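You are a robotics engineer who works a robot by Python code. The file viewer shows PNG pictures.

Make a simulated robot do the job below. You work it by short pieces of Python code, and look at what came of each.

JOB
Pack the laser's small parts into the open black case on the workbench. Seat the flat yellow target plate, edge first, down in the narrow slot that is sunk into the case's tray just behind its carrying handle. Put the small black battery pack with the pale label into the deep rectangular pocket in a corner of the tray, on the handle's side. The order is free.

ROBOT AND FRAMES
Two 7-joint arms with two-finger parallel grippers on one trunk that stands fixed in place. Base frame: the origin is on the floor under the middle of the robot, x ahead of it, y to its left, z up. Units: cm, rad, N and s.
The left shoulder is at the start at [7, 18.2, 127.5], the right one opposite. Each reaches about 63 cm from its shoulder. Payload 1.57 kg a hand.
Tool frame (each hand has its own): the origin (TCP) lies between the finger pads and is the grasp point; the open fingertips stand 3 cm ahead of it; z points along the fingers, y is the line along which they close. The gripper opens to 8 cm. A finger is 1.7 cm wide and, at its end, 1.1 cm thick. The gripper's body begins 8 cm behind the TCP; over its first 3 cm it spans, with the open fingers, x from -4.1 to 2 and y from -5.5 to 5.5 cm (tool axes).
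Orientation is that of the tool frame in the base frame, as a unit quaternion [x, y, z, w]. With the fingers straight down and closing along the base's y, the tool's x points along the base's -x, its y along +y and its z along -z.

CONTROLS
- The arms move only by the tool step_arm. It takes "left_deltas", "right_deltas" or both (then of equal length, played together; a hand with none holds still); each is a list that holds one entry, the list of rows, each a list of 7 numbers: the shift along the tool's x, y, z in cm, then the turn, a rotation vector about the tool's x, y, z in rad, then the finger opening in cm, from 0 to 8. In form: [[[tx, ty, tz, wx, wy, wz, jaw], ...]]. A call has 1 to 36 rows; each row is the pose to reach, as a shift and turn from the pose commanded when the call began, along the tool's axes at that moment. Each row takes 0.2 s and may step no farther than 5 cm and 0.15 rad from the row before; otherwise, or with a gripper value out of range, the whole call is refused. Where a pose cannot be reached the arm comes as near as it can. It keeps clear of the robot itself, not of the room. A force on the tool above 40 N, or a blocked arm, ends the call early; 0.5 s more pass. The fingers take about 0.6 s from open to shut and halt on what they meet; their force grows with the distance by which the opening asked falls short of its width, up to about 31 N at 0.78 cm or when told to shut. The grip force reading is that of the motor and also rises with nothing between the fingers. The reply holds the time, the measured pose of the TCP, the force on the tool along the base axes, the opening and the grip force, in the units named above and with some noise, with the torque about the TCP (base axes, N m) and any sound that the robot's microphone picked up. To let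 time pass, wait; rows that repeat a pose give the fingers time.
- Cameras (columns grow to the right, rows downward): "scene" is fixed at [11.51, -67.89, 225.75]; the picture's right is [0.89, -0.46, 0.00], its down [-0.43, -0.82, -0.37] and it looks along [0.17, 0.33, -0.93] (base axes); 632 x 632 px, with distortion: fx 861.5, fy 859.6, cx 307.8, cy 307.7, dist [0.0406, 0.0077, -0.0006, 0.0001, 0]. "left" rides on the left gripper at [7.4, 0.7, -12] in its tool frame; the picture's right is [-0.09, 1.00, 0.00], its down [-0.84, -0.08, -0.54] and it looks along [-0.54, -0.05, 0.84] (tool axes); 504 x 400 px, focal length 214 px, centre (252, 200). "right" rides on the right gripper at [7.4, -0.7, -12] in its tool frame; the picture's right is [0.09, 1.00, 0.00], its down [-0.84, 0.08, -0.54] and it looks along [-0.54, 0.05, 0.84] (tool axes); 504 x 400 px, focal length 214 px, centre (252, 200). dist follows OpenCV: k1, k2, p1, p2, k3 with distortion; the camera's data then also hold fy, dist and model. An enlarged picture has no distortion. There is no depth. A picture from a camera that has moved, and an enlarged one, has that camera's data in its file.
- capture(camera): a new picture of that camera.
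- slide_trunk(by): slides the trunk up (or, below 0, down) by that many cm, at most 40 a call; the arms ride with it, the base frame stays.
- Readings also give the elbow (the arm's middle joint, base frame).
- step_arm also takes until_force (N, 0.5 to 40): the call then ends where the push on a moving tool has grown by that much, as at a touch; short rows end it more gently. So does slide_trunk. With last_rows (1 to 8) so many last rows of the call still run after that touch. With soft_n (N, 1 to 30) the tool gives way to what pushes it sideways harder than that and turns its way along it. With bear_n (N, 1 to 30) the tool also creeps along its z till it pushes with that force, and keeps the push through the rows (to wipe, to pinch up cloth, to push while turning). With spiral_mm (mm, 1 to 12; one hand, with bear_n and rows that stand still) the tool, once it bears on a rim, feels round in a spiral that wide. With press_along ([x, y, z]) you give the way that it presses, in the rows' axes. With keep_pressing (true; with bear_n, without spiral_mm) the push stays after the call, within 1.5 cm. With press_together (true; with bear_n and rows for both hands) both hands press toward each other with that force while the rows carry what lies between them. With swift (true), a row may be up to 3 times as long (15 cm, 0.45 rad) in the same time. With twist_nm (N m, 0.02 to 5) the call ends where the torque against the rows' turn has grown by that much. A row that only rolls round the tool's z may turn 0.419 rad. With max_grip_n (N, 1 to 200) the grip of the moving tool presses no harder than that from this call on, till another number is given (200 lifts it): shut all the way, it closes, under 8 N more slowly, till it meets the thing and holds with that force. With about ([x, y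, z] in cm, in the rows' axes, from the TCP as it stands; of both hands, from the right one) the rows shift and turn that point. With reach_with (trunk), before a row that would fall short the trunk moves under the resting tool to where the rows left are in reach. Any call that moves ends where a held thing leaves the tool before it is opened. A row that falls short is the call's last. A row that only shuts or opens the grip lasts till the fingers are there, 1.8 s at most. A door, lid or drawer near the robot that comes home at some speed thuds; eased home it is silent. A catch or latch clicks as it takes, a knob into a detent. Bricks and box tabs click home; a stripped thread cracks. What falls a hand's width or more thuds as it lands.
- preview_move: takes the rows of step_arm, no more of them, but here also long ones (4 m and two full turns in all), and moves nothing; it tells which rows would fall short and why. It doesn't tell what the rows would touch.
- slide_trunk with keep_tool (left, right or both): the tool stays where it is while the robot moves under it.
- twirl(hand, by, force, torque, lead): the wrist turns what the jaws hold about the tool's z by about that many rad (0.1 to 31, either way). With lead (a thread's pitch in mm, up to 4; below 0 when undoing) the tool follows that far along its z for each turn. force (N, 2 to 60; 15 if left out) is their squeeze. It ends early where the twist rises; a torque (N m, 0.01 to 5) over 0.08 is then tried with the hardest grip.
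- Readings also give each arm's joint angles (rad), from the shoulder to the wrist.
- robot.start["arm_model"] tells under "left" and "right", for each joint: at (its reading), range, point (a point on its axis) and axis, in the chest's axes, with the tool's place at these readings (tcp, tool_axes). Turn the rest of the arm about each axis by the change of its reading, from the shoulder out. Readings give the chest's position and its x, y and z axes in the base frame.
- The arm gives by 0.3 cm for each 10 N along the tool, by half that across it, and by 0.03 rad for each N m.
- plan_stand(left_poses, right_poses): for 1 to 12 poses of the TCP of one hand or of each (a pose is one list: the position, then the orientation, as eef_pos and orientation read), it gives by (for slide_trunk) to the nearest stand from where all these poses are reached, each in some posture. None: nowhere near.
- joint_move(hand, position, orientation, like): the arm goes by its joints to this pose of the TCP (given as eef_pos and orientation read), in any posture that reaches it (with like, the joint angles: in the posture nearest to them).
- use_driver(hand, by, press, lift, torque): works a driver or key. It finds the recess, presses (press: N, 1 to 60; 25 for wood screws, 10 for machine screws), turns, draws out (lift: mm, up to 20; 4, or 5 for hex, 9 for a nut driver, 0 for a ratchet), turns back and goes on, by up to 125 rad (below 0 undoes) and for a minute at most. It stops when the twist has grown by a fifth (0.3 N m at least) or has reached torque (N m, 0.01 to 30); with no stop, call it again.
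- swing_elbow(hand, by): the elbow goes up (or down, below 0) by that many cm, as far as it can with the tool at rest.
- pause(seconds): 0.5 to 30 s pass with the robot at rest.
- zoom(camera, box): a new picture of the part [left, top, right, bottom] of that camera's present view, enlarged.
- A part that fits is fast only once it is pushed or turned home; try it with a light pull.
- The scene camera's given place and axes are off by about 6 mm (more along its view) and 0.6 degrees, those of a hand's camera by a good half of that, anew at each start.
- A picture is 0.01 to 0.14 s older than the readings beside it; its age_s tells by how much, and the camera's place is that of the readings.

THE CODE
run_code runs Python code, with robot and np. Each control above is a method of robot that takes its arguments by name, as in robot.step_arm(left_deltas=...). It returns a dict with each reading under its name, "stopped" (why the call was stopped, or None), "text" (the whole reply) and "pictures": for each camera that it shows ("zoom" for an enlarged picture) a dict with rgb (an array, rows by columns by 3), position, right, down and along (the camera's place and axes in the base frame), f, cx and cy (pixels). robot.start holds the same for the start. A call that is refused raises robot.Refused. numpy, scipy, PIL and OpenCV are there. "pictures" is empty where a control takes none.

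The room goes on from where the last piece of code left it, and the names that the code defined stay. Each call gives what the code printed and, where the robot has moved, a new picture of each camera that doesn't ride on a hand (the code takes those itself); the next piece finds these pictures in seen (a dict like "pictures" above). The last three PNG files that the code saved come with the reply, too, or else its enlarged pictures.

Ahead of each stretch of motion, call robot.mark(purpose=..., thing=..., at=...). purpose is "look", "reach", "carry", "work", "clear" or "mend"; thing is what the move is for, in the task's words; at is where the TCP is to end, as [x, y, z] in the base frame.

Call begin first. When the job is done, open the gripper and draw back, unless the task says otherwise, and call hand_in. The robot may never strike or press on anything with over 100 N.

Request:
begin()

```text
The code runs in /workdir/runs/start0.
time_s: 0.0
left_eef_pos: [32.93, -1.89, 131.99]
left_orientation: [-0.001, 1.0, 0.0, 0.0]
left_force: [-0.4, 0.1, 0.2]
left_torque: [-0.01, 0.0, -0.01]
left_opening: 8.0
left_grasp_force: 0.1
left_joint angles: [2.417, -0.192, -1.749, 0.654, -0.766, 2.009, -2.185]
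left_elbow: [20.99, 11.85, 143.16]
right_eef_pos: [28.53, -35.74, 130.0]
right_orientation: [0.0, 1.0, -0.001, -0.001]
right_force: [-0.3, 0.4, -0.4]
right_torque: [0.0, 0.01, 0.02]
right_opening: 8.0
right_grasp_force: 0.0
right_joint angles: [2.539, -0.115, 1.765, 1.311, 0.627, 1.766, 1.946]
right_elbow: [19.88, -17.82, 145.39]
trunk travel left (down, up): [-91.2, 2.8]
chest position: [0.26, -0.1, 127.43]
chest axes: [[1.0, 0.0004, -0.0023], [-0.0004, 1.0, 0.0015], [0.0023, -0.0015, 1.0]]
at 0 s; pictures: scene
```

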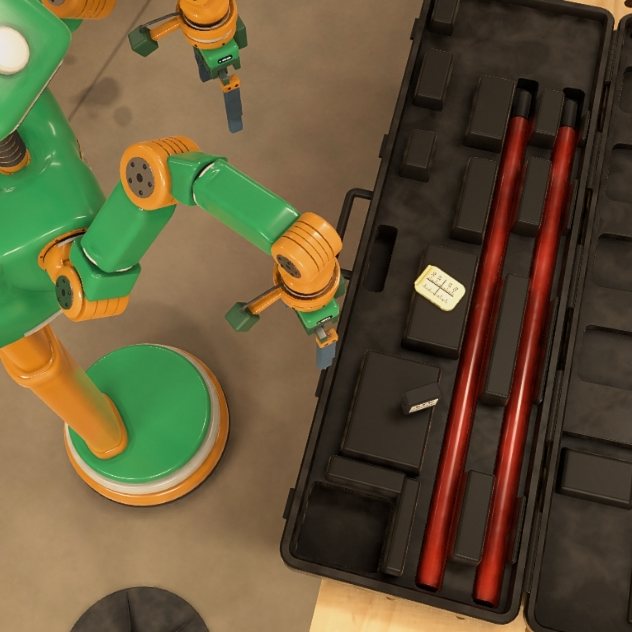

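```python
print(robot.start.keys())
print(robot.start['pictures']['scene'].keys())
print({k:v for k,v in robot.start['pictures']['scene'].items() if k!='rgb'})
print(robot.start['arm_model'])
from PIL import Image
def save(p,name):
    Image.fromarray(np.asarray(p['rgb']).astype(np.uint8)).save(name)
z1=robot.zoom(camera='scene',box=[350,210,490,350])
z2=robot.zoom(camera='scene',box=[370,350,480,460])
z3=robot.zoom(camera='scene',box=[270,440,450,620])
print(z1['text'])
```

```text
dict_keys(['stopped', 'text', 'time_s', 'left_eef_pos', 'left_orientation', 'left_force', 'left_torque', 'left_opening', 'left_grasp_force', 'left_joint angles', 'left_elbow', 'right_eef_pos', 'right_orientation', 'right_force', 'right_torque', 'right_opening', 'right_grasp_force', 'right_joint angles', 'right_elbow', 'trunk travel left (down, up)', 'chest position', 'chest axes', 'pictures', 'arm_model'])
dict_keys(['position', 'right', 'down', 'along', 'f', 'cx', 'cy', 'fy', 'dist', 'model', 'age_s', 'rgb'])
{'position': array([ 11.51, -67.89, 225.75]), 'right': array([ 0.8866, -0.4625,  0.    ]), 'down': array([-0.4297, -0.8237, -0.3699]), 'along': array([ 0.1711,  0.328 , -0.9291]), 'f': 861.5, 'cx': 307.8, 'cy': 307.7, 'fy': 859.6, 'dist': array([ 0.0406,  0.0077, -0.0006,  0.0001,  0.    ]), 'model': 'radial', 'age_s': 0.037}
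{'left': {'at': [2.41746, -0.19129, -1.74934, 0.65467, -0.76637, 2.00818, -2.18463], 'range': [[-1.15192, 2.96706], [-0.40143, 2.56563], [-2.56563, 2.56563], [0.03491, 2.51327], [-2.86234, 2.86234], [-2.00713, 2.00713], [-3.00197, 3.00197]], 'point': [[6.71, 13.17, -0.02], [6.71, 18.39, -0.03], [10.96, 17.16, 4.8], [20.9, 12.1, 15.5], [25.12, 8.8, 19.72], [32.26, -1.33, 25.6], [32.28, -1.34, 20.1]], 'axis': [[0.0, -1.0, 0.0015], [-0.7506, 0.001, 0.6607], [-0.6487, 0.1889, -0.7372], [0.761, 0.1734, -0.6252], [-0.5205, 0.7384, -0.4287], [0.8168, 0.5769, 0.002], [-0.0049, 0.0035, 1.0]], 'slides': [False, False, False, False, False, False, False], 'tcp': [32.36, -1.4, 4.6], 'tool_axes': [[-1.0, -0.001, -0.0049], [-0.001, 1.0, -0.0035], [0.0049, -0.0035, -1.0]]}, 'right': {'at': [2.53893, -0.11519, 1.76366, 1.31057, 0.62675, 1.76627, 1.94534], 'range': [[-1.15192, 2.96706], [-0.40143, 2.56563], [-2.56563, 2.56563], [0.03491, 2.51327], [-2.86234, 2.86234], [-2.00713, 2.00713], [-3.00197, 3.00197]], 'point': [[6.71, -12.79, 0.01], [6.71, -18.01, 0.02], [10.38, -17.25, 5.39], [19.46, -17.66, 17.89], [22.86, -22.73, 20.94], [27.78, -35.24, 23.65], [27.8, -35.25, 18.15]], 'axis': [[0.0, -1.0, 0.0015], [0.8251, -0.0008, -0.565], [0.5612, 0.1161, 0.8195], [0.7974, 0.1896, -0.5729], [0.3588, -0.9123, 0.1976], [0.9304, 0.3665, 0.0024], [0.0035, -0.0023, -1.0]], 'slides': [False, False, False, False, False, False, False], 'tcp': [27.86, -35.29, 2.65], 'tool_axes': [[-1.0, -0.0007, -0.0035], [-0.0007, 1.0, -0.0023], [0.0035, -0.0023, -1.0]]}}
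4.51 times; it has an f, cx and cy of its own
at 0 s; pictures: 002_zoom.png, 003_zoom.png, 004_zoom.png
```

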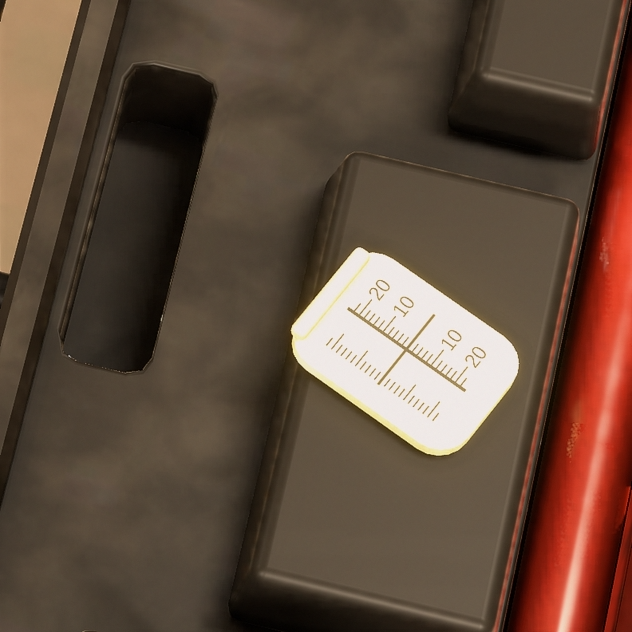

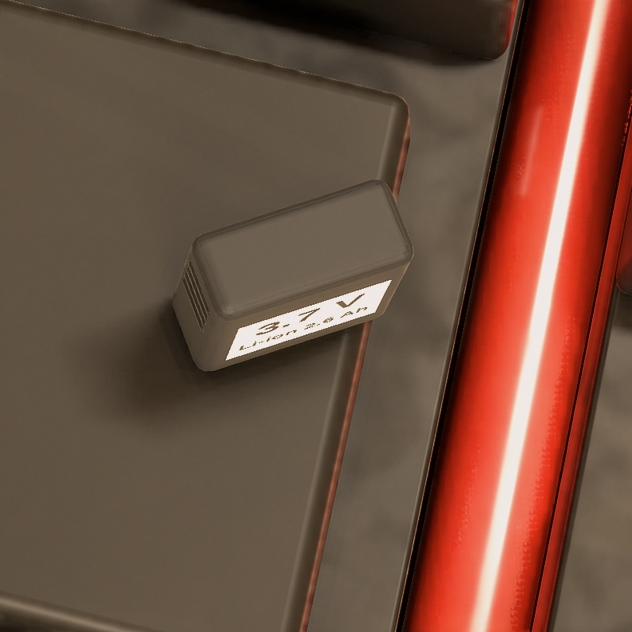

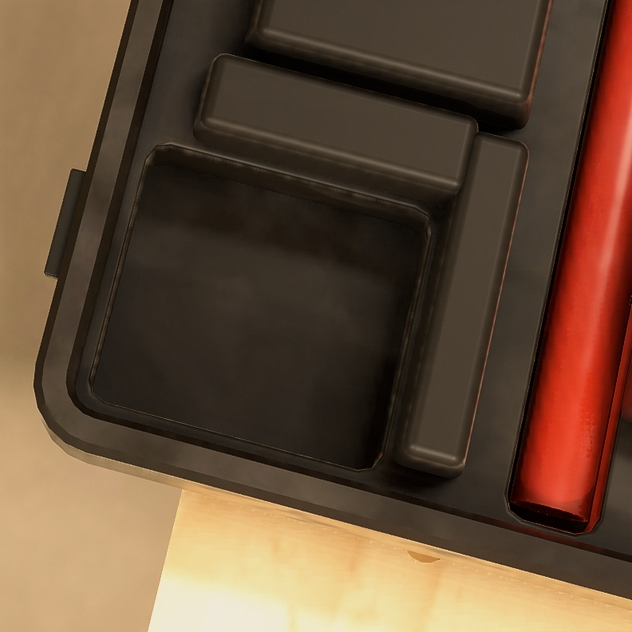

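```python
cl=robot.capture(camera='left'); cr=robot.capture(camera='right')
L0=cl['pictures']['left']; R0=cr['pictures']['right']
S0=robot.start['pictures']['scene']
Z1=z1['pictures']['zoom'];Z2=z2['pictures']['zoom'];Z3=z3['pictures']['zoom']
for p in (L0,R0,Z1): print({k:v for k,v in p.items() if k!='rgb'})
def up(p,name,s=2):
    im=Image.fromarray(np.asarray(p['rgb']).astype(np.uint8)); im.resize((im.width*s,im.height*s),Image.LANCZOS).save(name)
up(L0,'L0.png');up(R0,'R0.png');up(S0,'S0.png')
```

```text
{'position': array([ 25.62,  -1.13, 143.88]), 'right': array([ 9.190e-02,  9.958e-01, -5.000e-04]), 'down': array([ 0.8361, -0.0769,  0.543 ]), 'along': array([ 0.5406, -0.0503, -0.8397]), 'f': 214.4, 'cx': 252.0, 'cy': 200.0, 'age_s': 0.046}
{'position': array([ 21.18, -36.43, 141.84]), 'right': array([-0.0938,  0.9955,  0.0022]), 'down': array([0.838 , 0.0778, 0.5402]), 'along': array([ 0.5377,  0.0525, -0.8415]), 'f': 214.4, 'cx': 252.0, 'cy': 200.0, 'age_s': 0.039}
{'position': array([ 11.51, -67.89, 225.75]), 'right': array([ 0.8866, -0.4625,  0.    ]), 'down': array([-0.4297, -0.8237, -0.3699]), 'along': array([ 0.1711,  0.328 , -0.9291]), 'f': 3882.4, 'cx': -188.8, 'cy': 440.8, 'age_s': 0.037}
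at 0 s; pictures: L0.png, R0.png, S0.png
```

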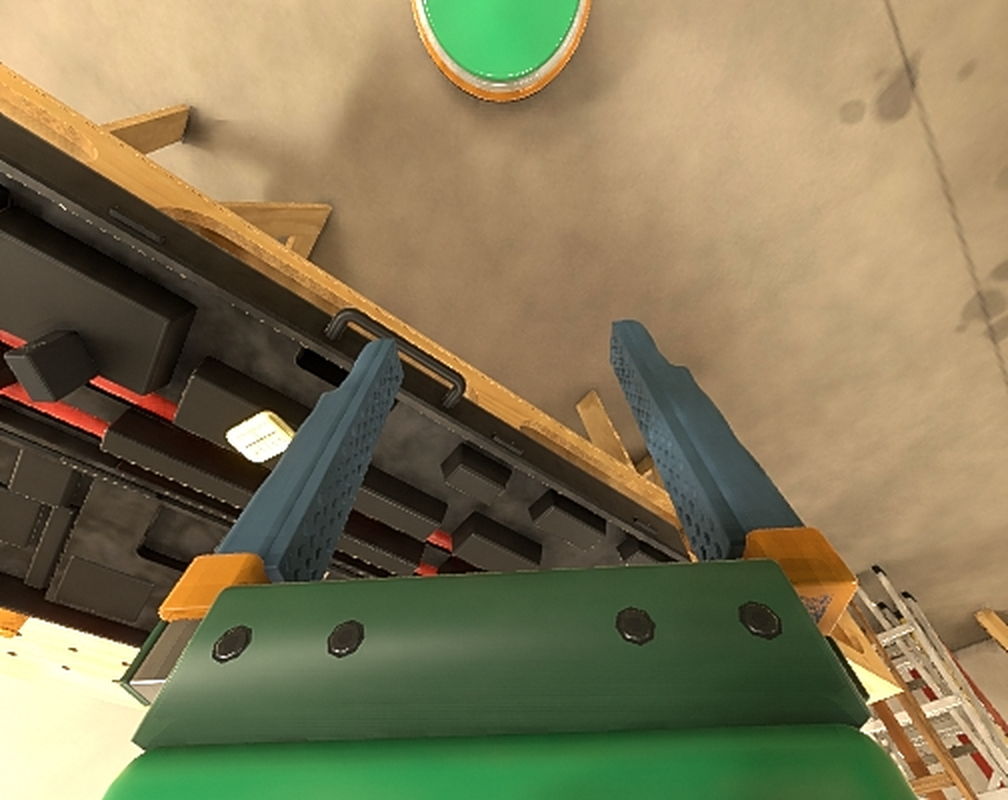

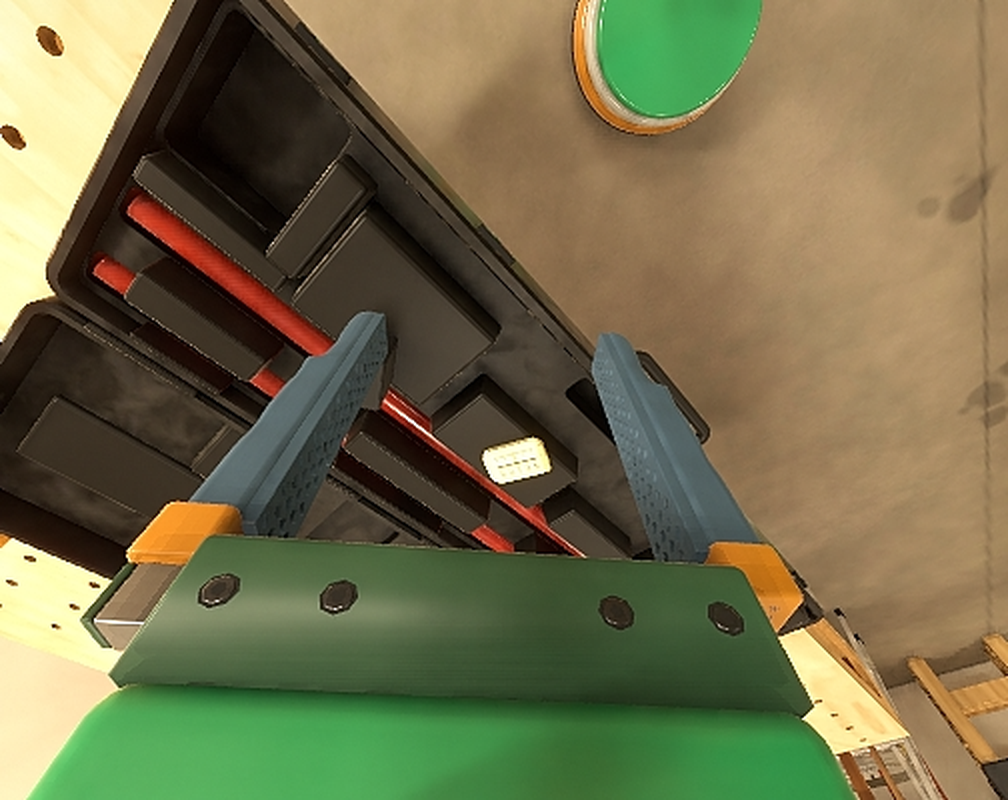

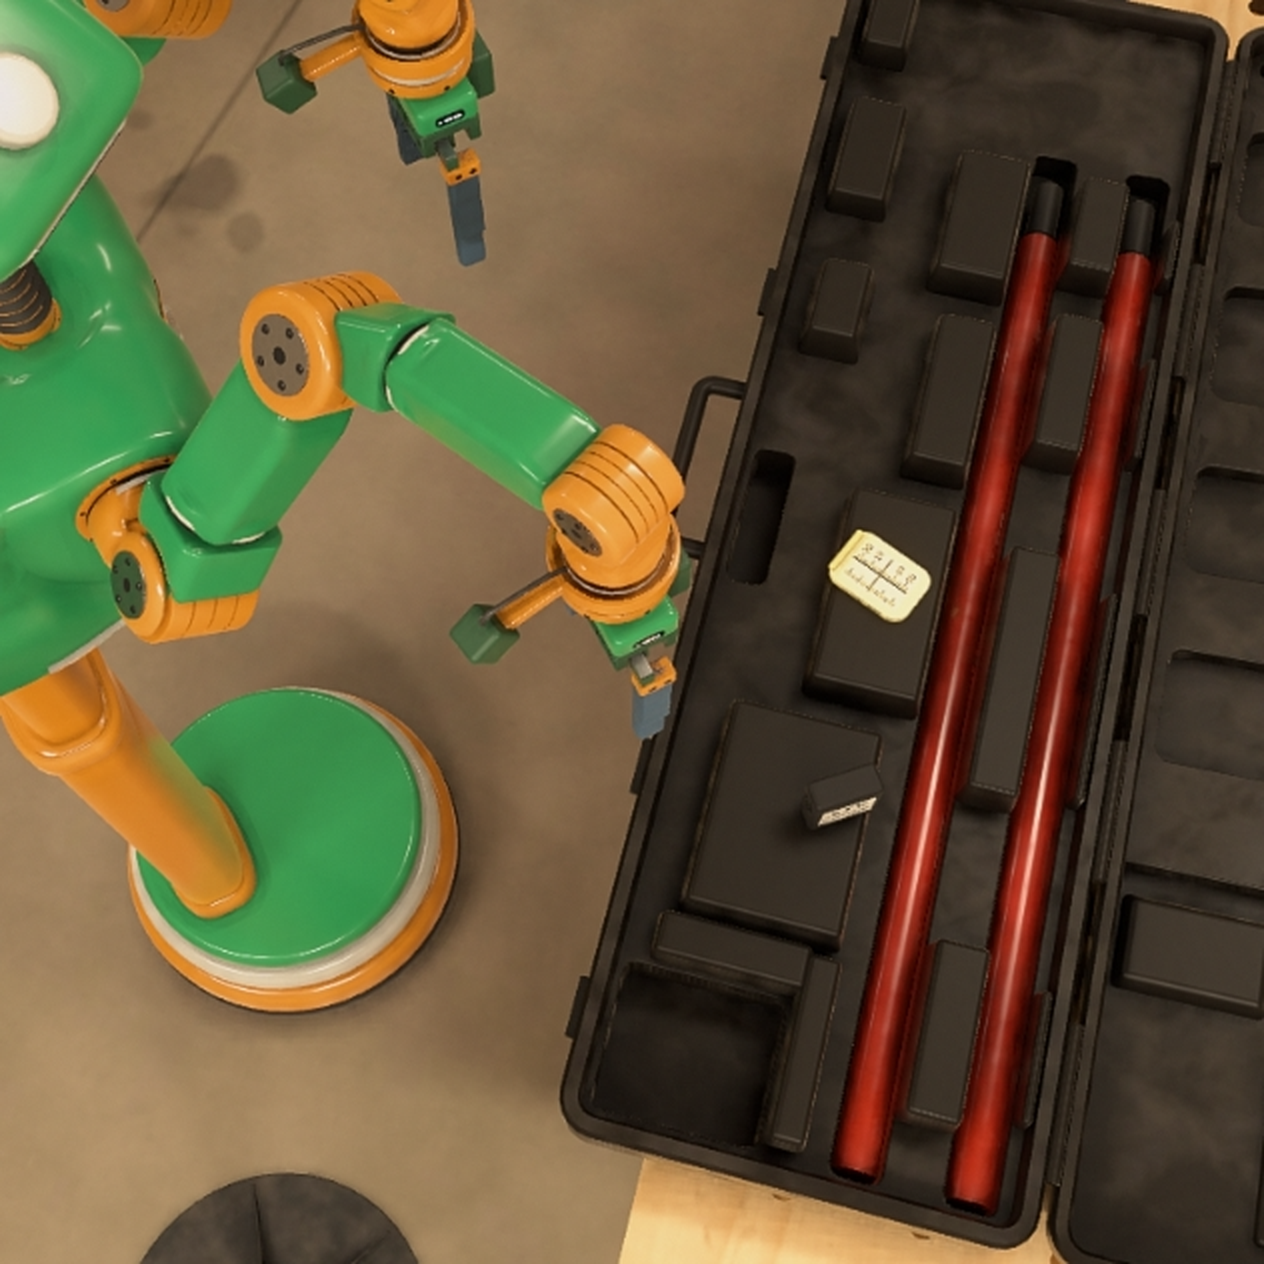

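```python
zr1=robot.zoom(camera='right',box=[210,170,320,270]); ZR1=zr1['pictures']['zoom']
zl1=robot.zoom(camera='left',box=[80,150,190,250]); ZL1=zl1['pictures']['zoom']
zl2=robot.zoom(camera='left',box=[0,130,100,220]); ZL2=zl2['pictures']['zoom']
for p in (ZR1,ZL1,ZL2): print(p['rgb'].shape,{k:v for k,v in p.items() if k!='rgb'})
```

```text
(400, 504, 3) {'position': array([ 21.18, -36.43, 141.84]), 'right': array([-0.0938,  0.9955,  0.0022]), 'down': array([0.838 , 0.0778, 0.5402]), 'along': array([ 0.5377,  0.0525, -0.8415]), 'f': 857.4, 'cx': 200.0, 'cy': 120.0, 'age_s': 0.039}
(400, 504, 3) {'position': array([ 25.62,  -1.13, 143.88]), 'right': array([ 9.190e-02,  9.958e-01, -5.000e-04]), 'down': array([ 0.8361, -0.0769,  0.543 ]), 'along': array([ 0.5406, -0.0503, -0.8397]), 'f': 857.4, 'cx': 720.0, 'cy': 200.0, 'age_s': 0.046}
(400, 504, 3) {'position': array([ 25.62,  -1.13, 143.88]), 'right': array([ 9.190e-02,  9.958e-01, -5.000e-04]), 'down': array([ 0.8361, -0.0769,  0.543 ]), 'along': array([ 0.5406, -0.0503, -0.8397]), 'f': 952.7, 'cx': 1120.0, 'cy': 311.1, 'age_s': 0.046}
at 0 s; pictures: 007_zoom.png, 008_zoom.png, 009_zoom.png
```

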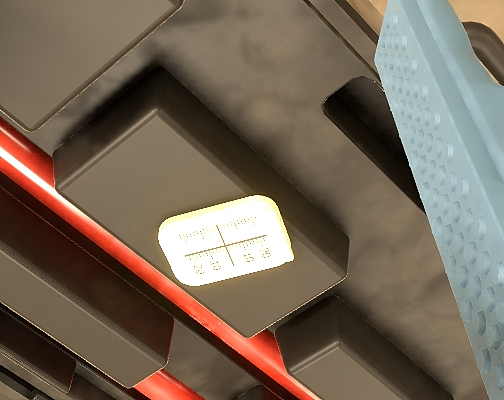

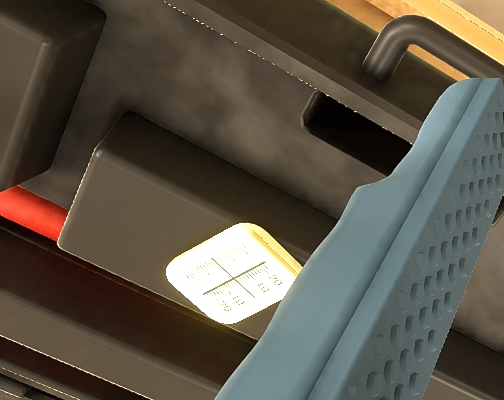

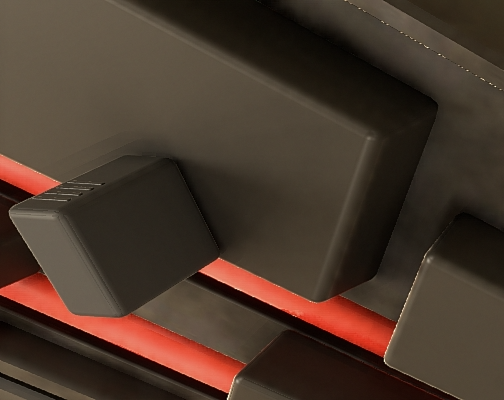

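```python
import cv2
def ray(p,u,v):
    if 'dist' in p and p.get('dist') is not None:
        K=np.array([[p['f'],0,p['cx']],[0,p.get('fy',p['f']),p['cy']],[0,0,1]])
        x,y=cv2.undistortPoints(np.array([[[u,v]]],float),K,np.array(p['dist']))[0,0]
    else:
        x=(u-p['cx'])/p['f']; y=(v-p['cy'])/p.get('fy',p['f'])
    d=np.array(p['along'])+x*np.array(p['right'])+y*np.array(p['down'])
    return np.array(p['position'],float),d/np.linalg.norm(d)
def tri(*obs):
    A=np.zeros((3,3));b=np.zeros(3);rs=[]
    for p,u,v in obs:
        o,d=ray(p,u,v);M=np.eye(3)-np.outer(d,d);A+=M;b+=M@o;rs.append((o,M))
    X=np.linalg.solve(A,b)
    return X.round(2),[round(float(np.linalg.norm(M@(X-o))),2) for o,M in rs]
def onz(p,u,v,z):
    o,d=ray(p,u,v);return o+d*(z-o[2])/d[2]
def proj(p,X):
    d=np.array(X,float)-p['position']
    x=d@p['right']/(d@p['along']);y=d@p['down']/(d@p['along'])
    if 'dist' in p and p.get('dist') is not None:
        k=p['dist'];r2=x*x+y*y;s=1+k[0]*r2+k[1]*r2*r2
        x,y=x*s+2*k[2]*x*y+k[3]*(r2+2*x*x),y*s+k[2]*(r2+2*y*y)+2*k[3]*x*y
    return np.array([p['cx']+p['f']*x,p['cy']+p.get('fy',p['f'])*y])
print('cross',tri((Z1,407.5,349),(ZR1,225.5,245),(ZL1,233,279)))
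print(tri((Z1,407.5,349),(ZR1,225.5,245)),tri((Z1,407.5,349),(ZL1,233,279)),tri((ZR1,225.5,245),(ZL1,233,279)))
print('pad corner near-right',tri((Z1,262,572),(ZR1,158,108),(ZL1,99,152)))
print('slot corner',tri((Z1,150,371),(ZR1,324,107),(ZL1,303,124)))
print('slot corner',tri((Z1,62,353),(ZR1,355,78),(ZL1,317,92)))
```

```text
cross (array([ 53.2 , -31.75, 104.99]), [0.14, 0.25, 0.23])
(array([ 53.13, -31.75, 104.88]), [0.17, 0.17]) (array([ 53.19, -31.64, 105.22]), [0.11, 0.11]) (array([ 53.41, -31.89, 104.74]), [0.2, 0.2])
pad corner near-right (array([ 45.  , -36.18, 104.09]), [0.14, 0.24, 0.15])
slot corner (array([ 46.21, -26.89, 100.5 ]), [0.1, 0.12, 0.04])
slot corner (array([ 43.95, -25.25, 100.87]), [0.34, 0.38, 0.23])
at 0 s; pictures: none, as the robot has not moved
```

```python
za=robot.zoom(camera='scene',box=[405,252,475,322]); ZA=za['pictures']['zoom']
zb=robot.zoom(camera='scene',box=[340,215,425,300]); ZB=zb['pictures']['zoom']
print(za['text'],zb['text'])
def gam(p,name,g=0.55,s=1.5):
    a=(np.asarray(p['rgb'])/255.)**g
    im=Image.fromarray((a*255).astype(np.uint8)); im.resize((int(im.width*s),int(im.height*s)),Image.LANCZOS).save(name)
gam(ZA,'a.png',1.5);gam(ZB,'b.png',0.5)
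zc=robot.zoom(camera='right',box=[230,205,290,255]); ZC=zc['pictures']['zoom']
gam(ZC,'c.png',1.5,2)
print(zc['text'])
```

```text
9.02 times; it has an f, cx and cy of its own 7.43 times; it has an f, cx and cy of its own
8.00 times; it has an f, cx and cy of its own
at 0 s; pictures: a.png, b.png, c.png
```

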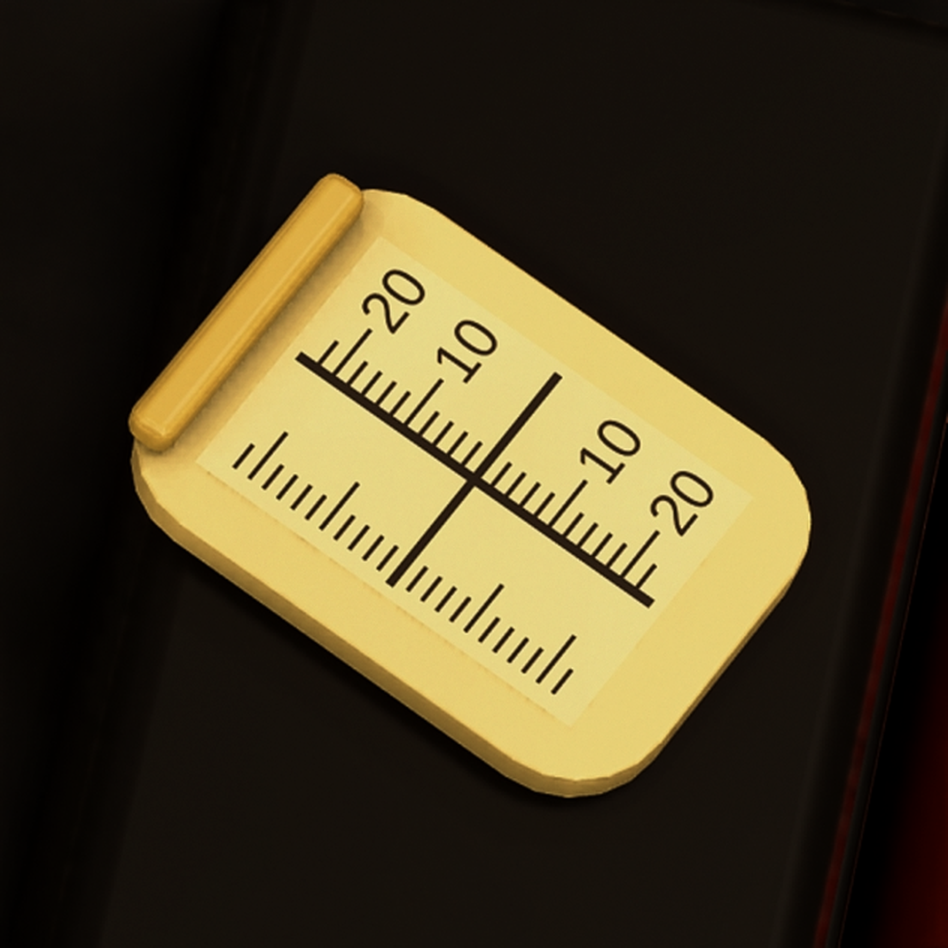

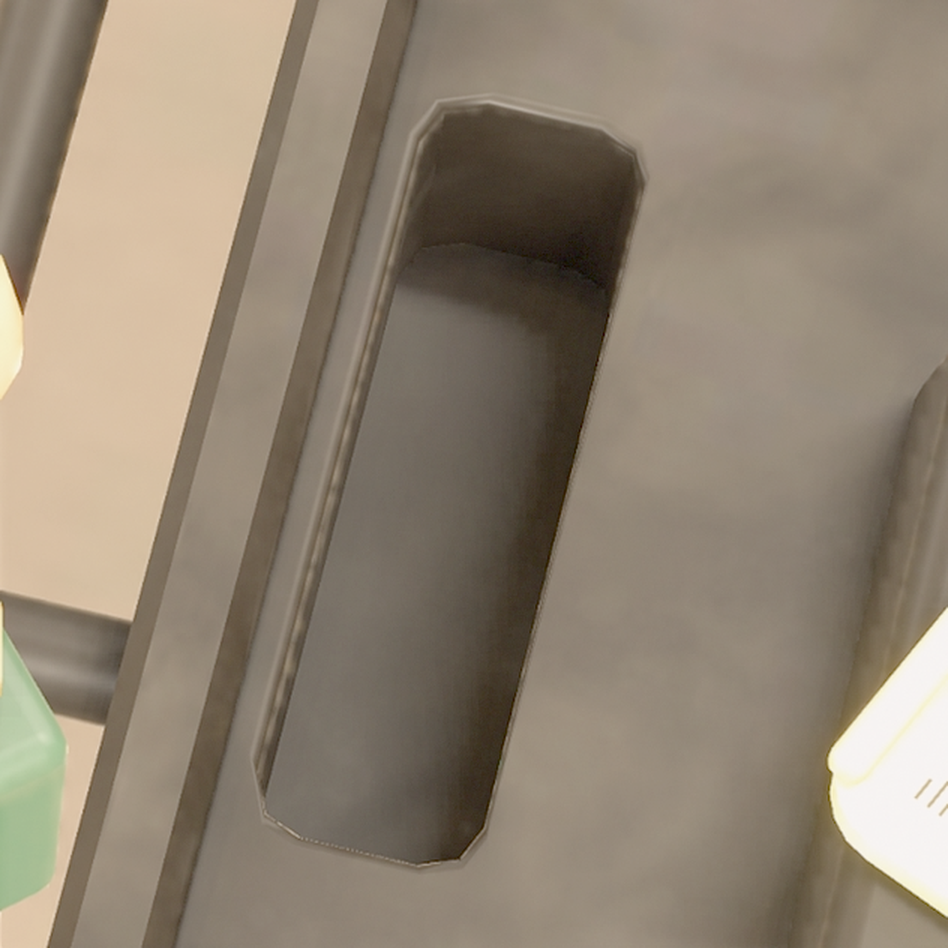

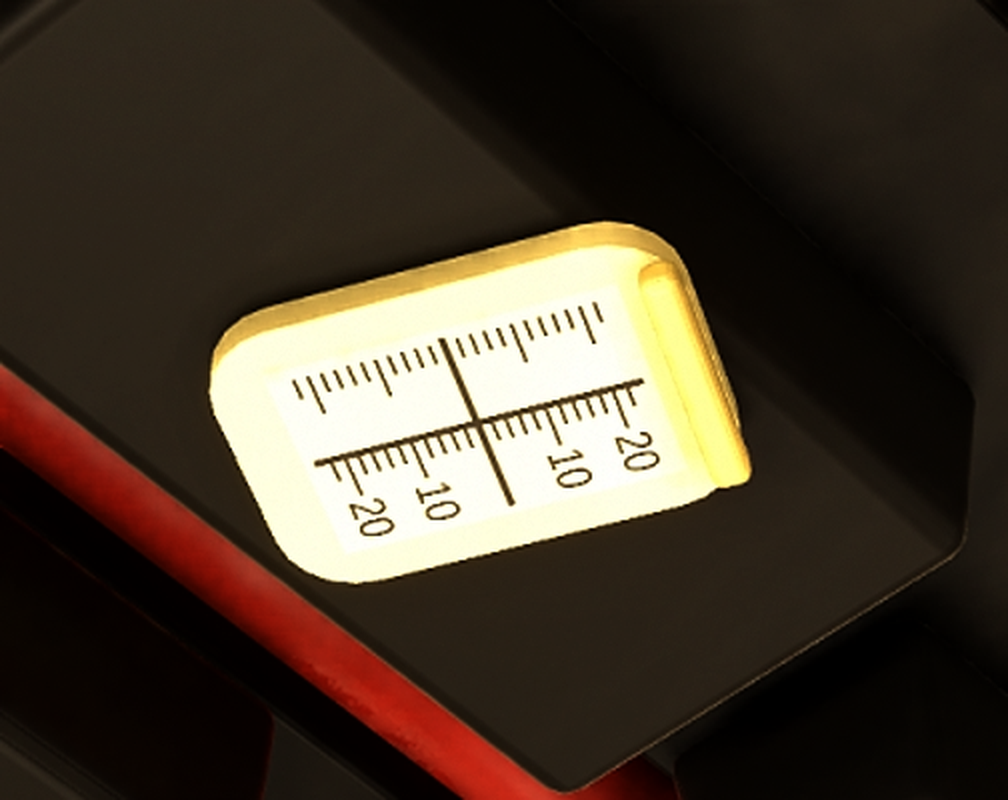

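```python
np.set_printoptions(precision=2,suppress=True)
s=1.5
cr_,_=tri((ZA,474/s,479/s),(ZC,479.5/2,423/2),(ZL1,233,279));print(cr_,_)
zp=104.95
def A(u,v,z=zp): return onz(ZA,u/s,v/s,z)
c=A(474,479); e1=A(652,603)-A(298,356); print('line len',np.linalg.norm(e1)); e1/=np.linalg.norm(e1)
e2=np.cross([0,0,1],e1)
print('c',c,'e1',e1,np.degrees(np.arctan2(e1[1],e1[0])),'e2',e2)
for n,(u,v) in dict(far1=(430,207),far2=(760,436),end1=(795,572),end2=(665,742),near1=(505,752),near2=(185,528),lipend=(133,455)).items():
    X=A(u,v)-c; print(n,round(X@e1,2),round(X@e2,2))
# thickness
for z in (104.6,104.5,104.4,104.3):
    X=A(495,768,z)-c; print(z,round(X@e2,2))
for z in (105.2,105.5,105.8,106.1):
    print(z,[ (round((A(u,v,z)-c)@e1,2),round((A(u,v,z)-c)@e2,2)) for u,v in [(333,175),(362,197),(130,420),(157,440)]])
print('lip',tri((ZA,342/s,192/s),(ZC,733/2,474/2)),tri((ZA,150/s,424/s),(ZC,660/2,287/2)))
def B(u,v,z=100.6): return onz(ZB,u/s,v/s,z)
sl={k:B(*p) for k,p in dict(a=(255,755),b=(411,140),c=(645,180),d=(487,830),e=(300,838),f=(418,866),g=(490,98),h=(603,125)).items()}
print(sl)
ax=(sl['b']-sl['a']+sl['c']-sl['d']);ax/=np.linalg.norm(ax);print(ax,np.degrees(np.arctan2(ax[1],ax[0])))
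nx=np.array([ax[1],-ax[0],0])
for k in sl: print(k,round(sl[k]@ax,2),round(sl[k]@nx,2))
for z in (97,96,95,94): print(z,B(520,255,z)@ax)
```

```text
[ 53.17 -31.73 105.03] [0.14, 0.23, 0.23]
line len 4.867510404562196
c [ 53.13 -31.59 104.95] e1 [ 0.41 -0.91  0.  ] -65.93492757306436 e2 [ 0.91  0.41 -0.  ]
far1 -2.33 2.44
far2 2.22 2.43
end1 3.48 1.31
end2 3.51 -1.29
near1 2.18 -2.5
near2 -2.2 -2.51
lipend -3.18 -2.15
104.6 -2.58
104.5 -2.54
104.4 -2.49
104.3 -2.45
105.2 [(np.float64(-3.38), np.float64(1.97)), (np.float64(-2.97), np.float64(1.95)), (np.float64(-3.42), np.float64(-1.92)), (np.float64(-3.04), np.float64(-1.93))]
105.5 [(np.float64(-3.34), np.float64(1.83)), (np.float64(-2.92), np.float64(1.81)), (np.float64(-3.37), np.float64(-2.05)), (np.float64(-2.99), np.float64(-2.06))]
105.8 [(np.float64(-3.29), np.float64(1.7)), (np.float64(-2.87), np.float64(1.68)), (np.float64(-3.32), np.float64(-2.18)), (np.float64(-2.94), np.float64(-2.19))]
106.1 [(np.float64(-3.24), np.float64(1.56)), (np.float64(-2.82), np.float64(1.54)), (np.float64(-3.27), np.float64(-2.3)), (np.float64(-2.89), np.float64(-2.31))]
lip (array([ 53.48, -28.08, 105.21]), [0.15, 0.15]) (array([ 50.01, -29.64, 105.49]), [0.15, 0.15])
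{'a': array([ 44.24, -23.95, 100.6 ]), 'b': array([ 50.98, -16.46, 100.6 ]), 'c': array([ 53.68, -18.6 , 100.6 ]), 'd': array([ 46.6 , -26.48, 100.6 ]), 'e': array([ 44.19, -25.37, 100.6 ]), 'f': array([ 45.46, -26.51, 100.6 ]), 'g': array([ 52.33, -16.39, 100.6 ]), 'h': array([ 53.58, -17.54, 100.6 ])}
[0.67 0.74 0.  ] 48.063274380166106
a 11.75 48.92
b 21.83 48.92
c 22.04 52.36
d 11.44 52.36
e 10.66 49.83
f 10.66 51.54
g 22.78 49.89
h 22.76 51.58
97 22.216935395295657
96 22.72199894336006
95 23.22706249142446
94 23.73212603948887
at 0 s; pictures: none, as the robot has not moved
```

```python
zf=robot.zoom(camera='scene',box=[180,40,280,140]); ZF=zf['pictures']['zoom']
zg=robot.zoom(camera='right',box=[140,140,240,220]); ZG=zg['pictures']['zoom']
zh=robot.zoom(camera='right',box=[270,150,370,230]); ZH=zh['pictures']['zoom']
gam(ZF,'a.png',0.8,1.5);gam(ZG,'b.png',0.8,2);gam(ZH,'c.png',0.8,2)
```

```text
at 0 s; pictures: a.png, b.png, c.png
```

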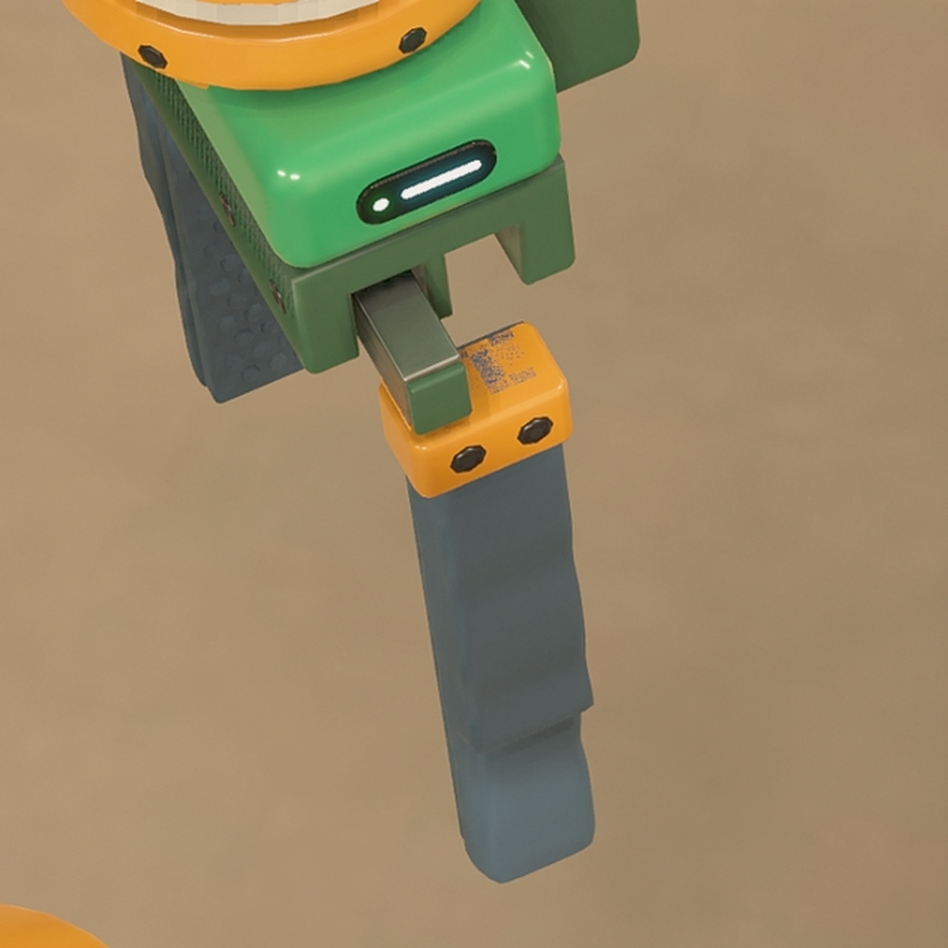

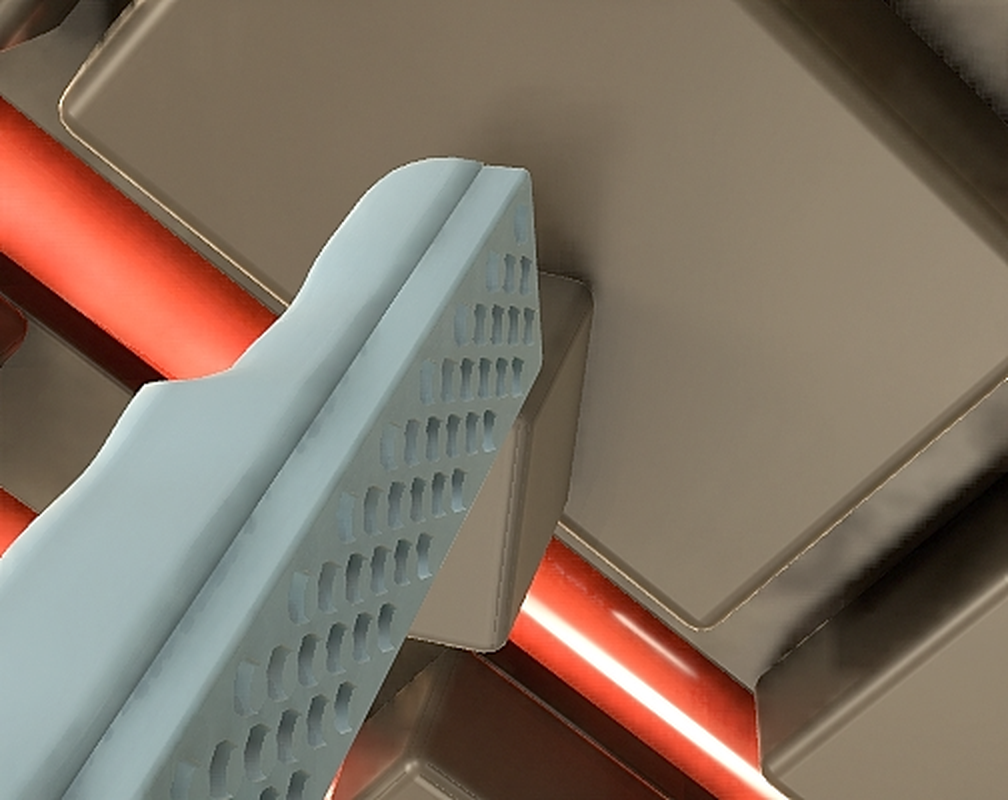

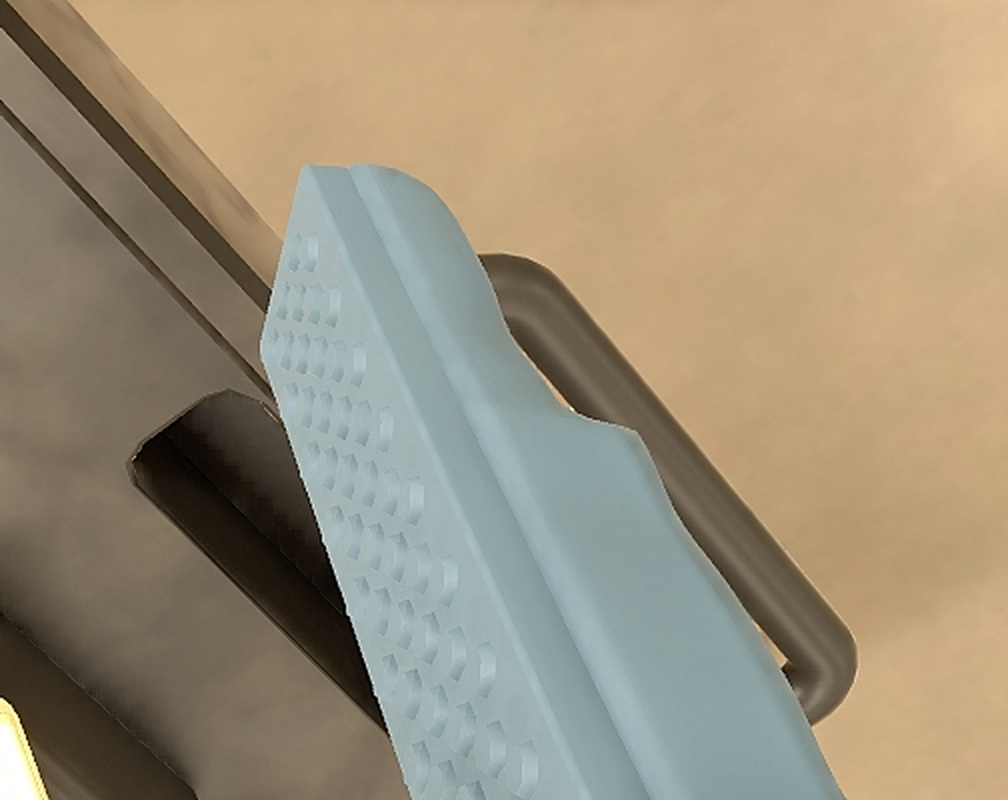

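```python
from scipy.spatial.transform import Rotation as Rot
st=robot.start
def pose(r,h='right'): return np.array(r[h+'_eef_pos'],float),Rot.from_quat(r[h+'_orientation']).as_matrix()
P0,M0=pose(cr if 'right_eef_pos' in cr else st)
print(P0,M0)
def tool_on(p,u,v,axis,val,P=P0,M=M0):
    o,d=ray(p,u,v);o=M.T@(o-P);d=M.T@d
    return o+d*(val-o[axis])/d[axis]
print('camera in tool',M0.T@(R0['position']-P0))
for n,p,u,v in [('L tip +x',ZG,528,168),('L tip -x',ZG,541,360),('R tip +x',ZH,307,165),('R tip -x',ZH,261,350)]:
    print(n,tool_on(p,u/2,v/2,2,3.0), tool_on(p,u/2,v/2,1,-4 if n[0]=='L' else 4))
for n,p,u,v in [('L pad back',ZG,483,165),('L o1',ZG,390,172),('L o2',ZG,290,308),('L o3',ZG,232,368),('L step',ZG,145,385),('L o4',ZG,0,555),('R o1',ZH,440,195),('R o2',ZH,510,335),('R o3',ZH,575,412),('R step',ZH,638,432),('R o4',ZH,850,795)]:
    print(n,tool_on(p,u/2,v/2,0,0.8))
print('battery top corners')
print(tri((Z2,195,243),(ZL2,110,317)), tri((Z2,385,183),(ZL2,110,317)))
for n,(a,b) in dict(tl=((198,243),(58,212)),nl=((222,315),(12,208)),tr=((385,184),(122,314)),nr=((411,256),(72,314))).items(): print(n,tri((Z2,*a),(ZL2,*b)))
print('bottom', tri((Z2,174,303),(ZL2,175,160)))
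```

```text
[ 28.53 -35.74 130.  ] [[-1. -0. -0.]
 [ 0.  1. -0.]
 [ 0. -0. -1.]]
camera in tool [  7.37  -0.71 -11.82]
L tip +x [ 1.19 -4.43  3.  ] [ 1.9 -4.   1.3]
L tip -x [-0.37 -4.41  3.  ] [ 0.5  -4.    1.34]
R tip +x [1.16 3.56 3.  ] [0.52 4.   4.52]
R tip -x [-0.43  3.54  3.  ] [-1.27  4.    4.6 ]
L pad back [ 0.8  -5.    3.91]
L o1 [ 0.8  -5.62  3.62]
L o2 [ 0.8  -5.6   1.21]
L o3 [ 0.8  -5.68  0.31]
L step [ 0.8 -6.1  0. ]
L o4 [ 0.8  -6.12 -1.99]
R o1 [0.8  4.79 3.49]
R o2 [0.8  4.71 1.19]
R o3 [0.8  4.85 0.17]
R step [ 0.8   5.21 -0.03]
R o4 [ 0.8   5.12 -3.59]
battery top corners
(array([ 40.78, -44.14, 111.12]), [2.22, 2.22]) (array([ 43.54, -45.37, 110.46]), [0.01, 0.01])
tl (array([ 38.83, -44.51, 110.16]), [0.01, 0.01])
nl (array([ 38.5 , -46.32, 110.07]), [0.04, 0.04])
tr (array([ 43.65, -45.3 , 110.05]), [0.02, 0.02])
nr (array([ 43.3 , -47.17, 110.22]), [0.08, 0.08])
bottom (array([ 38.9 , -44.49, 104.75]), [0.11, 0.11])
at 0 s; pictures: none, as the robot has not moved
```

```python
zi=robot.zoom(camera='right',box=[50,0,210,150]); ZI=zi['pictures']['zoom']
zj=robot.zoom(camera='left',box=[130,140,250,225]); ZJ=zj['pictures']['zoom']
gam(ZI,'a.png',0.55,2);gam(Z3,'b.png',0.55,1.5);gam(ZJ,'c.png',0.55,2)
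```

```text
at 0 s; pictures: a.png, b.png, c.png
```

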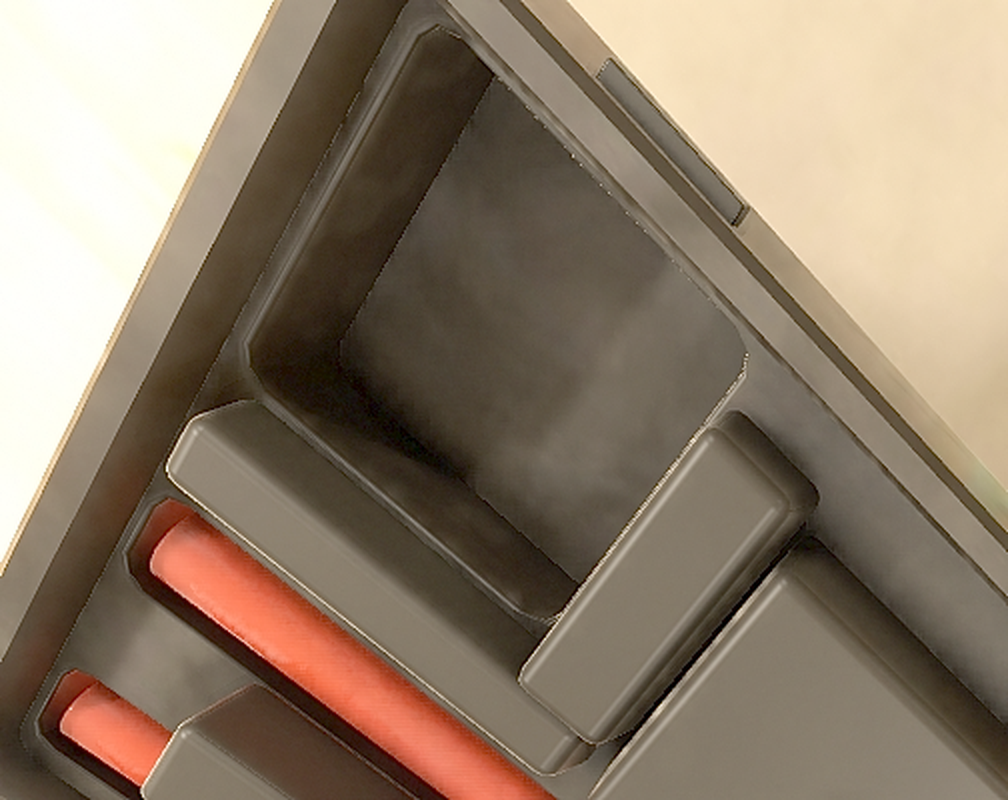

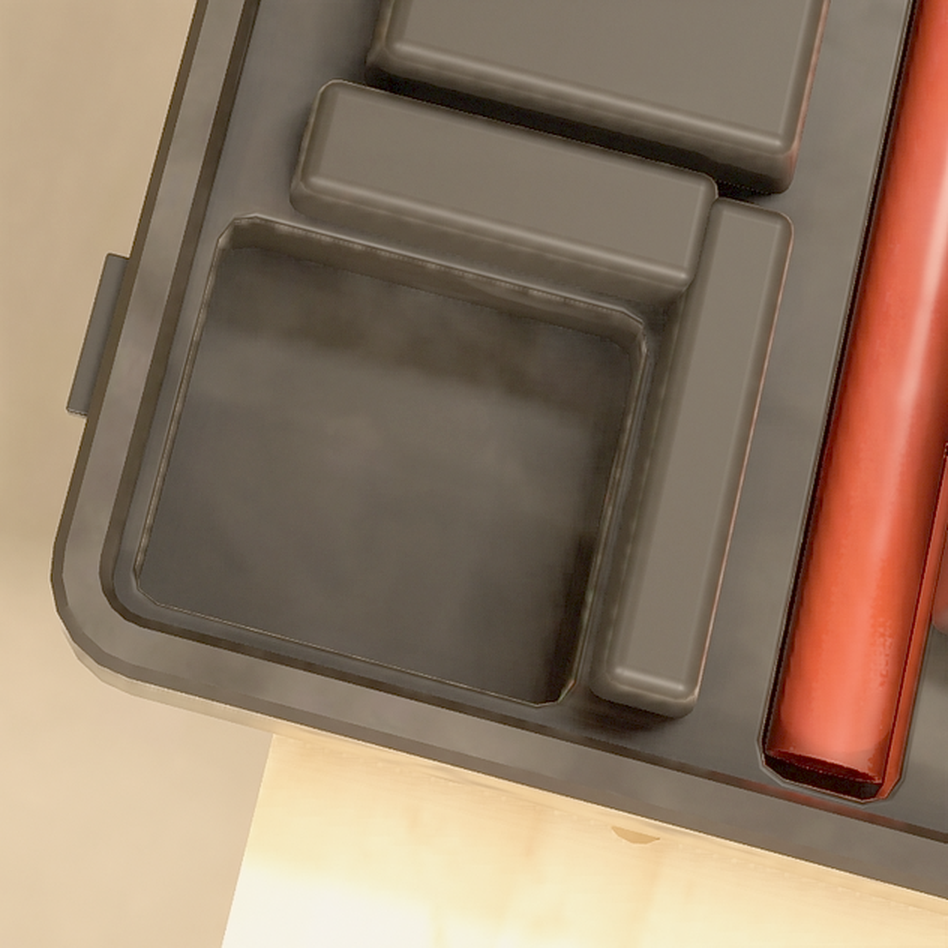

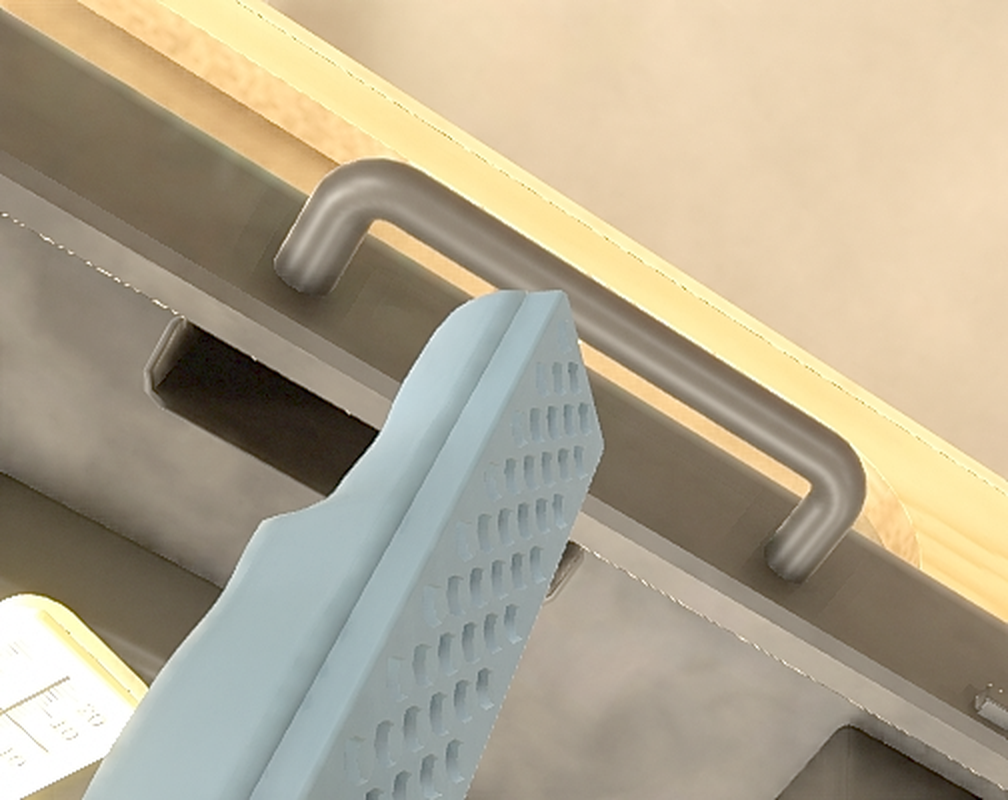

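```python
def plane(p,a,b):
    o,d1=ray(p,*a);_,d2=ray(p,*b);n=np.cross(d1,d2);n/=np.linalg.norm(n);return n,n@o
def lineX(p1,a1,b1,p2,a2,b2,t=17):
    n1,c1=plane(p1,a1,b1);n2,c2=plane(p2,a2,b2)
    X=np.linalg.solve(np.array([n1,n2,ax]),[c1,c2,t]);d=np.cross(n1,n2);d/=np.linalg.norm(d);return X,X@nx,d
h=lambda u,v,s:(u/s,v/s)
print('rim inner top',lineX(ZB,h(386,0,1.5),h(147,948,1.5),ZJ,h(0,213,2),h(860,712,2)))
print('rim outer top',lineX(ZB,h(318,0,1.5),h(77,948,1.5),ZJ,h(0,172,2),h(1008,765,2)))
print('rim foot',[B(*p)@nx for p in [(417,0),(177,948)]])
print('handle',tri((ZB,*h(130,672,1.5)),(ZJ,*h(306,268,2))))
for n,a,b in [('wall top corner',(630,676),(187,447)),('wall top corner2',(688,688),(180,474)),('padB',(310,183),(714,432)),('padB2',(680,275),(527,682)),('pocket c',(567,690),(248,355)),('pocket c2',(138,590),(440,28)),('pocket c3',(226,228),(747,360)),('bigpad',(393,38),(787,580))]:
    X,e=tri((Z3,*h(*a,1.5)),(ZI,*h(*b,2)));print(n,X,e,round(X@ax,2),round(X@nx,2))
pk=[onz(Z3,*h(*p,1.5),100.6) for p in [(218,240),(136,570),(160,603),(535,705),(575,680),(648,340),(625,313),(255,215)]]
for X in pk: print(X,round(X@ax,2),round(X@nx,2))
for z in (100.6,97,96,95,94): 
    X=onz(ZI,*h(420,195,2),z);Y=onz(ZI,*h(520,535,2),z);print(z,X@ax,Y@nx)
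X=onz(ZI,*h(330,185,2),100.6);Y=onz(ZI,*h(400,513,2),100.6);print(X@ax,Y@nx)
print('pad under plate')
for p in [(262,572),(352,157),(575,205),(484,620)]:
    X=onz(Z1,*p,104.4);print(X,round(X@ax,2),round(X@nx,2),round((X-c)@e1,2),round((X-c)@e2,2))
```

```text
rim inner top (array([ 47.21, -19.56, 103.04]), np.float64(48.19577174356085), array([0.67, 0.75, 0.02]))
rim outer top (array([ 46.51, -18.93, 102.94]), np.float64(47.246854742352575), array([0.67, 0.75, 0.02]))
rim foot [np.float64(48.501796179179), np.float64(48.52414405493387)]
handle (array([ 43.4 , -21.81, 100.06]), [0.02, 0.02])
wall top corner [ 26.32 -63.77 104.5 ] [0.21, 0.21] -29.85 62.2
wall top corner2 [ 27.37 -64.7  103.87] [0.01, 0.01] -29.84 63.6
padB [ 24.79 -48.78 104.15] [0.03, 0.03] -19.72 51.04
padB2 [ 32.39 -55.49 104.32] [0.04, 0.04] -19.63 61.18
pocket c [ 24.54 -63.21 101.67] [0.28, 0.28] -30.62 60.5
pocket c2 [ 16.1  -55.78 101.5 ] [0.09, 0.09] -30.73 49.25
pocket c3 [ 22.75 -48.42 101.53] [0.25, 0.25] -20.81 49.28
bigpad [ 28.4  -46.61 105.52] [0.06, 0.06] -15.69 52.28
[ 22.24 -48.44 100.6 ] -21.17 48.91
[ 16.24 -55.18 100.6 ] -30.2 48.96
[ 16.41 -56.23 100.6 ] -30.86 49.79
[ 23.99 -63.12 100.6 ] -30.92 60.03
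[ 25.24 -63.06 100.6 ] -30.04 60.92
[ 31.34 -56.23 100.6 ] -20.89 60.9
[ 31.15 -55.31 100.6 ] -20.33 60.14
[ 23.45 -48.3  100.6 ] -20.26 49.73
100.6 -29.65034621042044 59.22494474474054
97 -31.108631846663215 60.89426409162047
96 -31.513711190063987 61.35796391019824
95 -31.91879053346476 61.82166372877599
94 -32.32386987686554 62.285363547353754
-31.509425586014142 61.511315604769784
pad under plate
[ 44.96 -36.13 104.4 ] 3.17 57.59 0.81 -9.31
[ 55.37 -24.33 104.4 ] 18.9 57.45 -5.72 5.0
[ 61.25 -29.47 104.4 ] 19.01 65.26 1.38 8.28
[ 50.62 -40.98 104.4 ] 3.34 65.04 7.55 -6.12
at 0 s; pictures: none, as the robot has not moved
```

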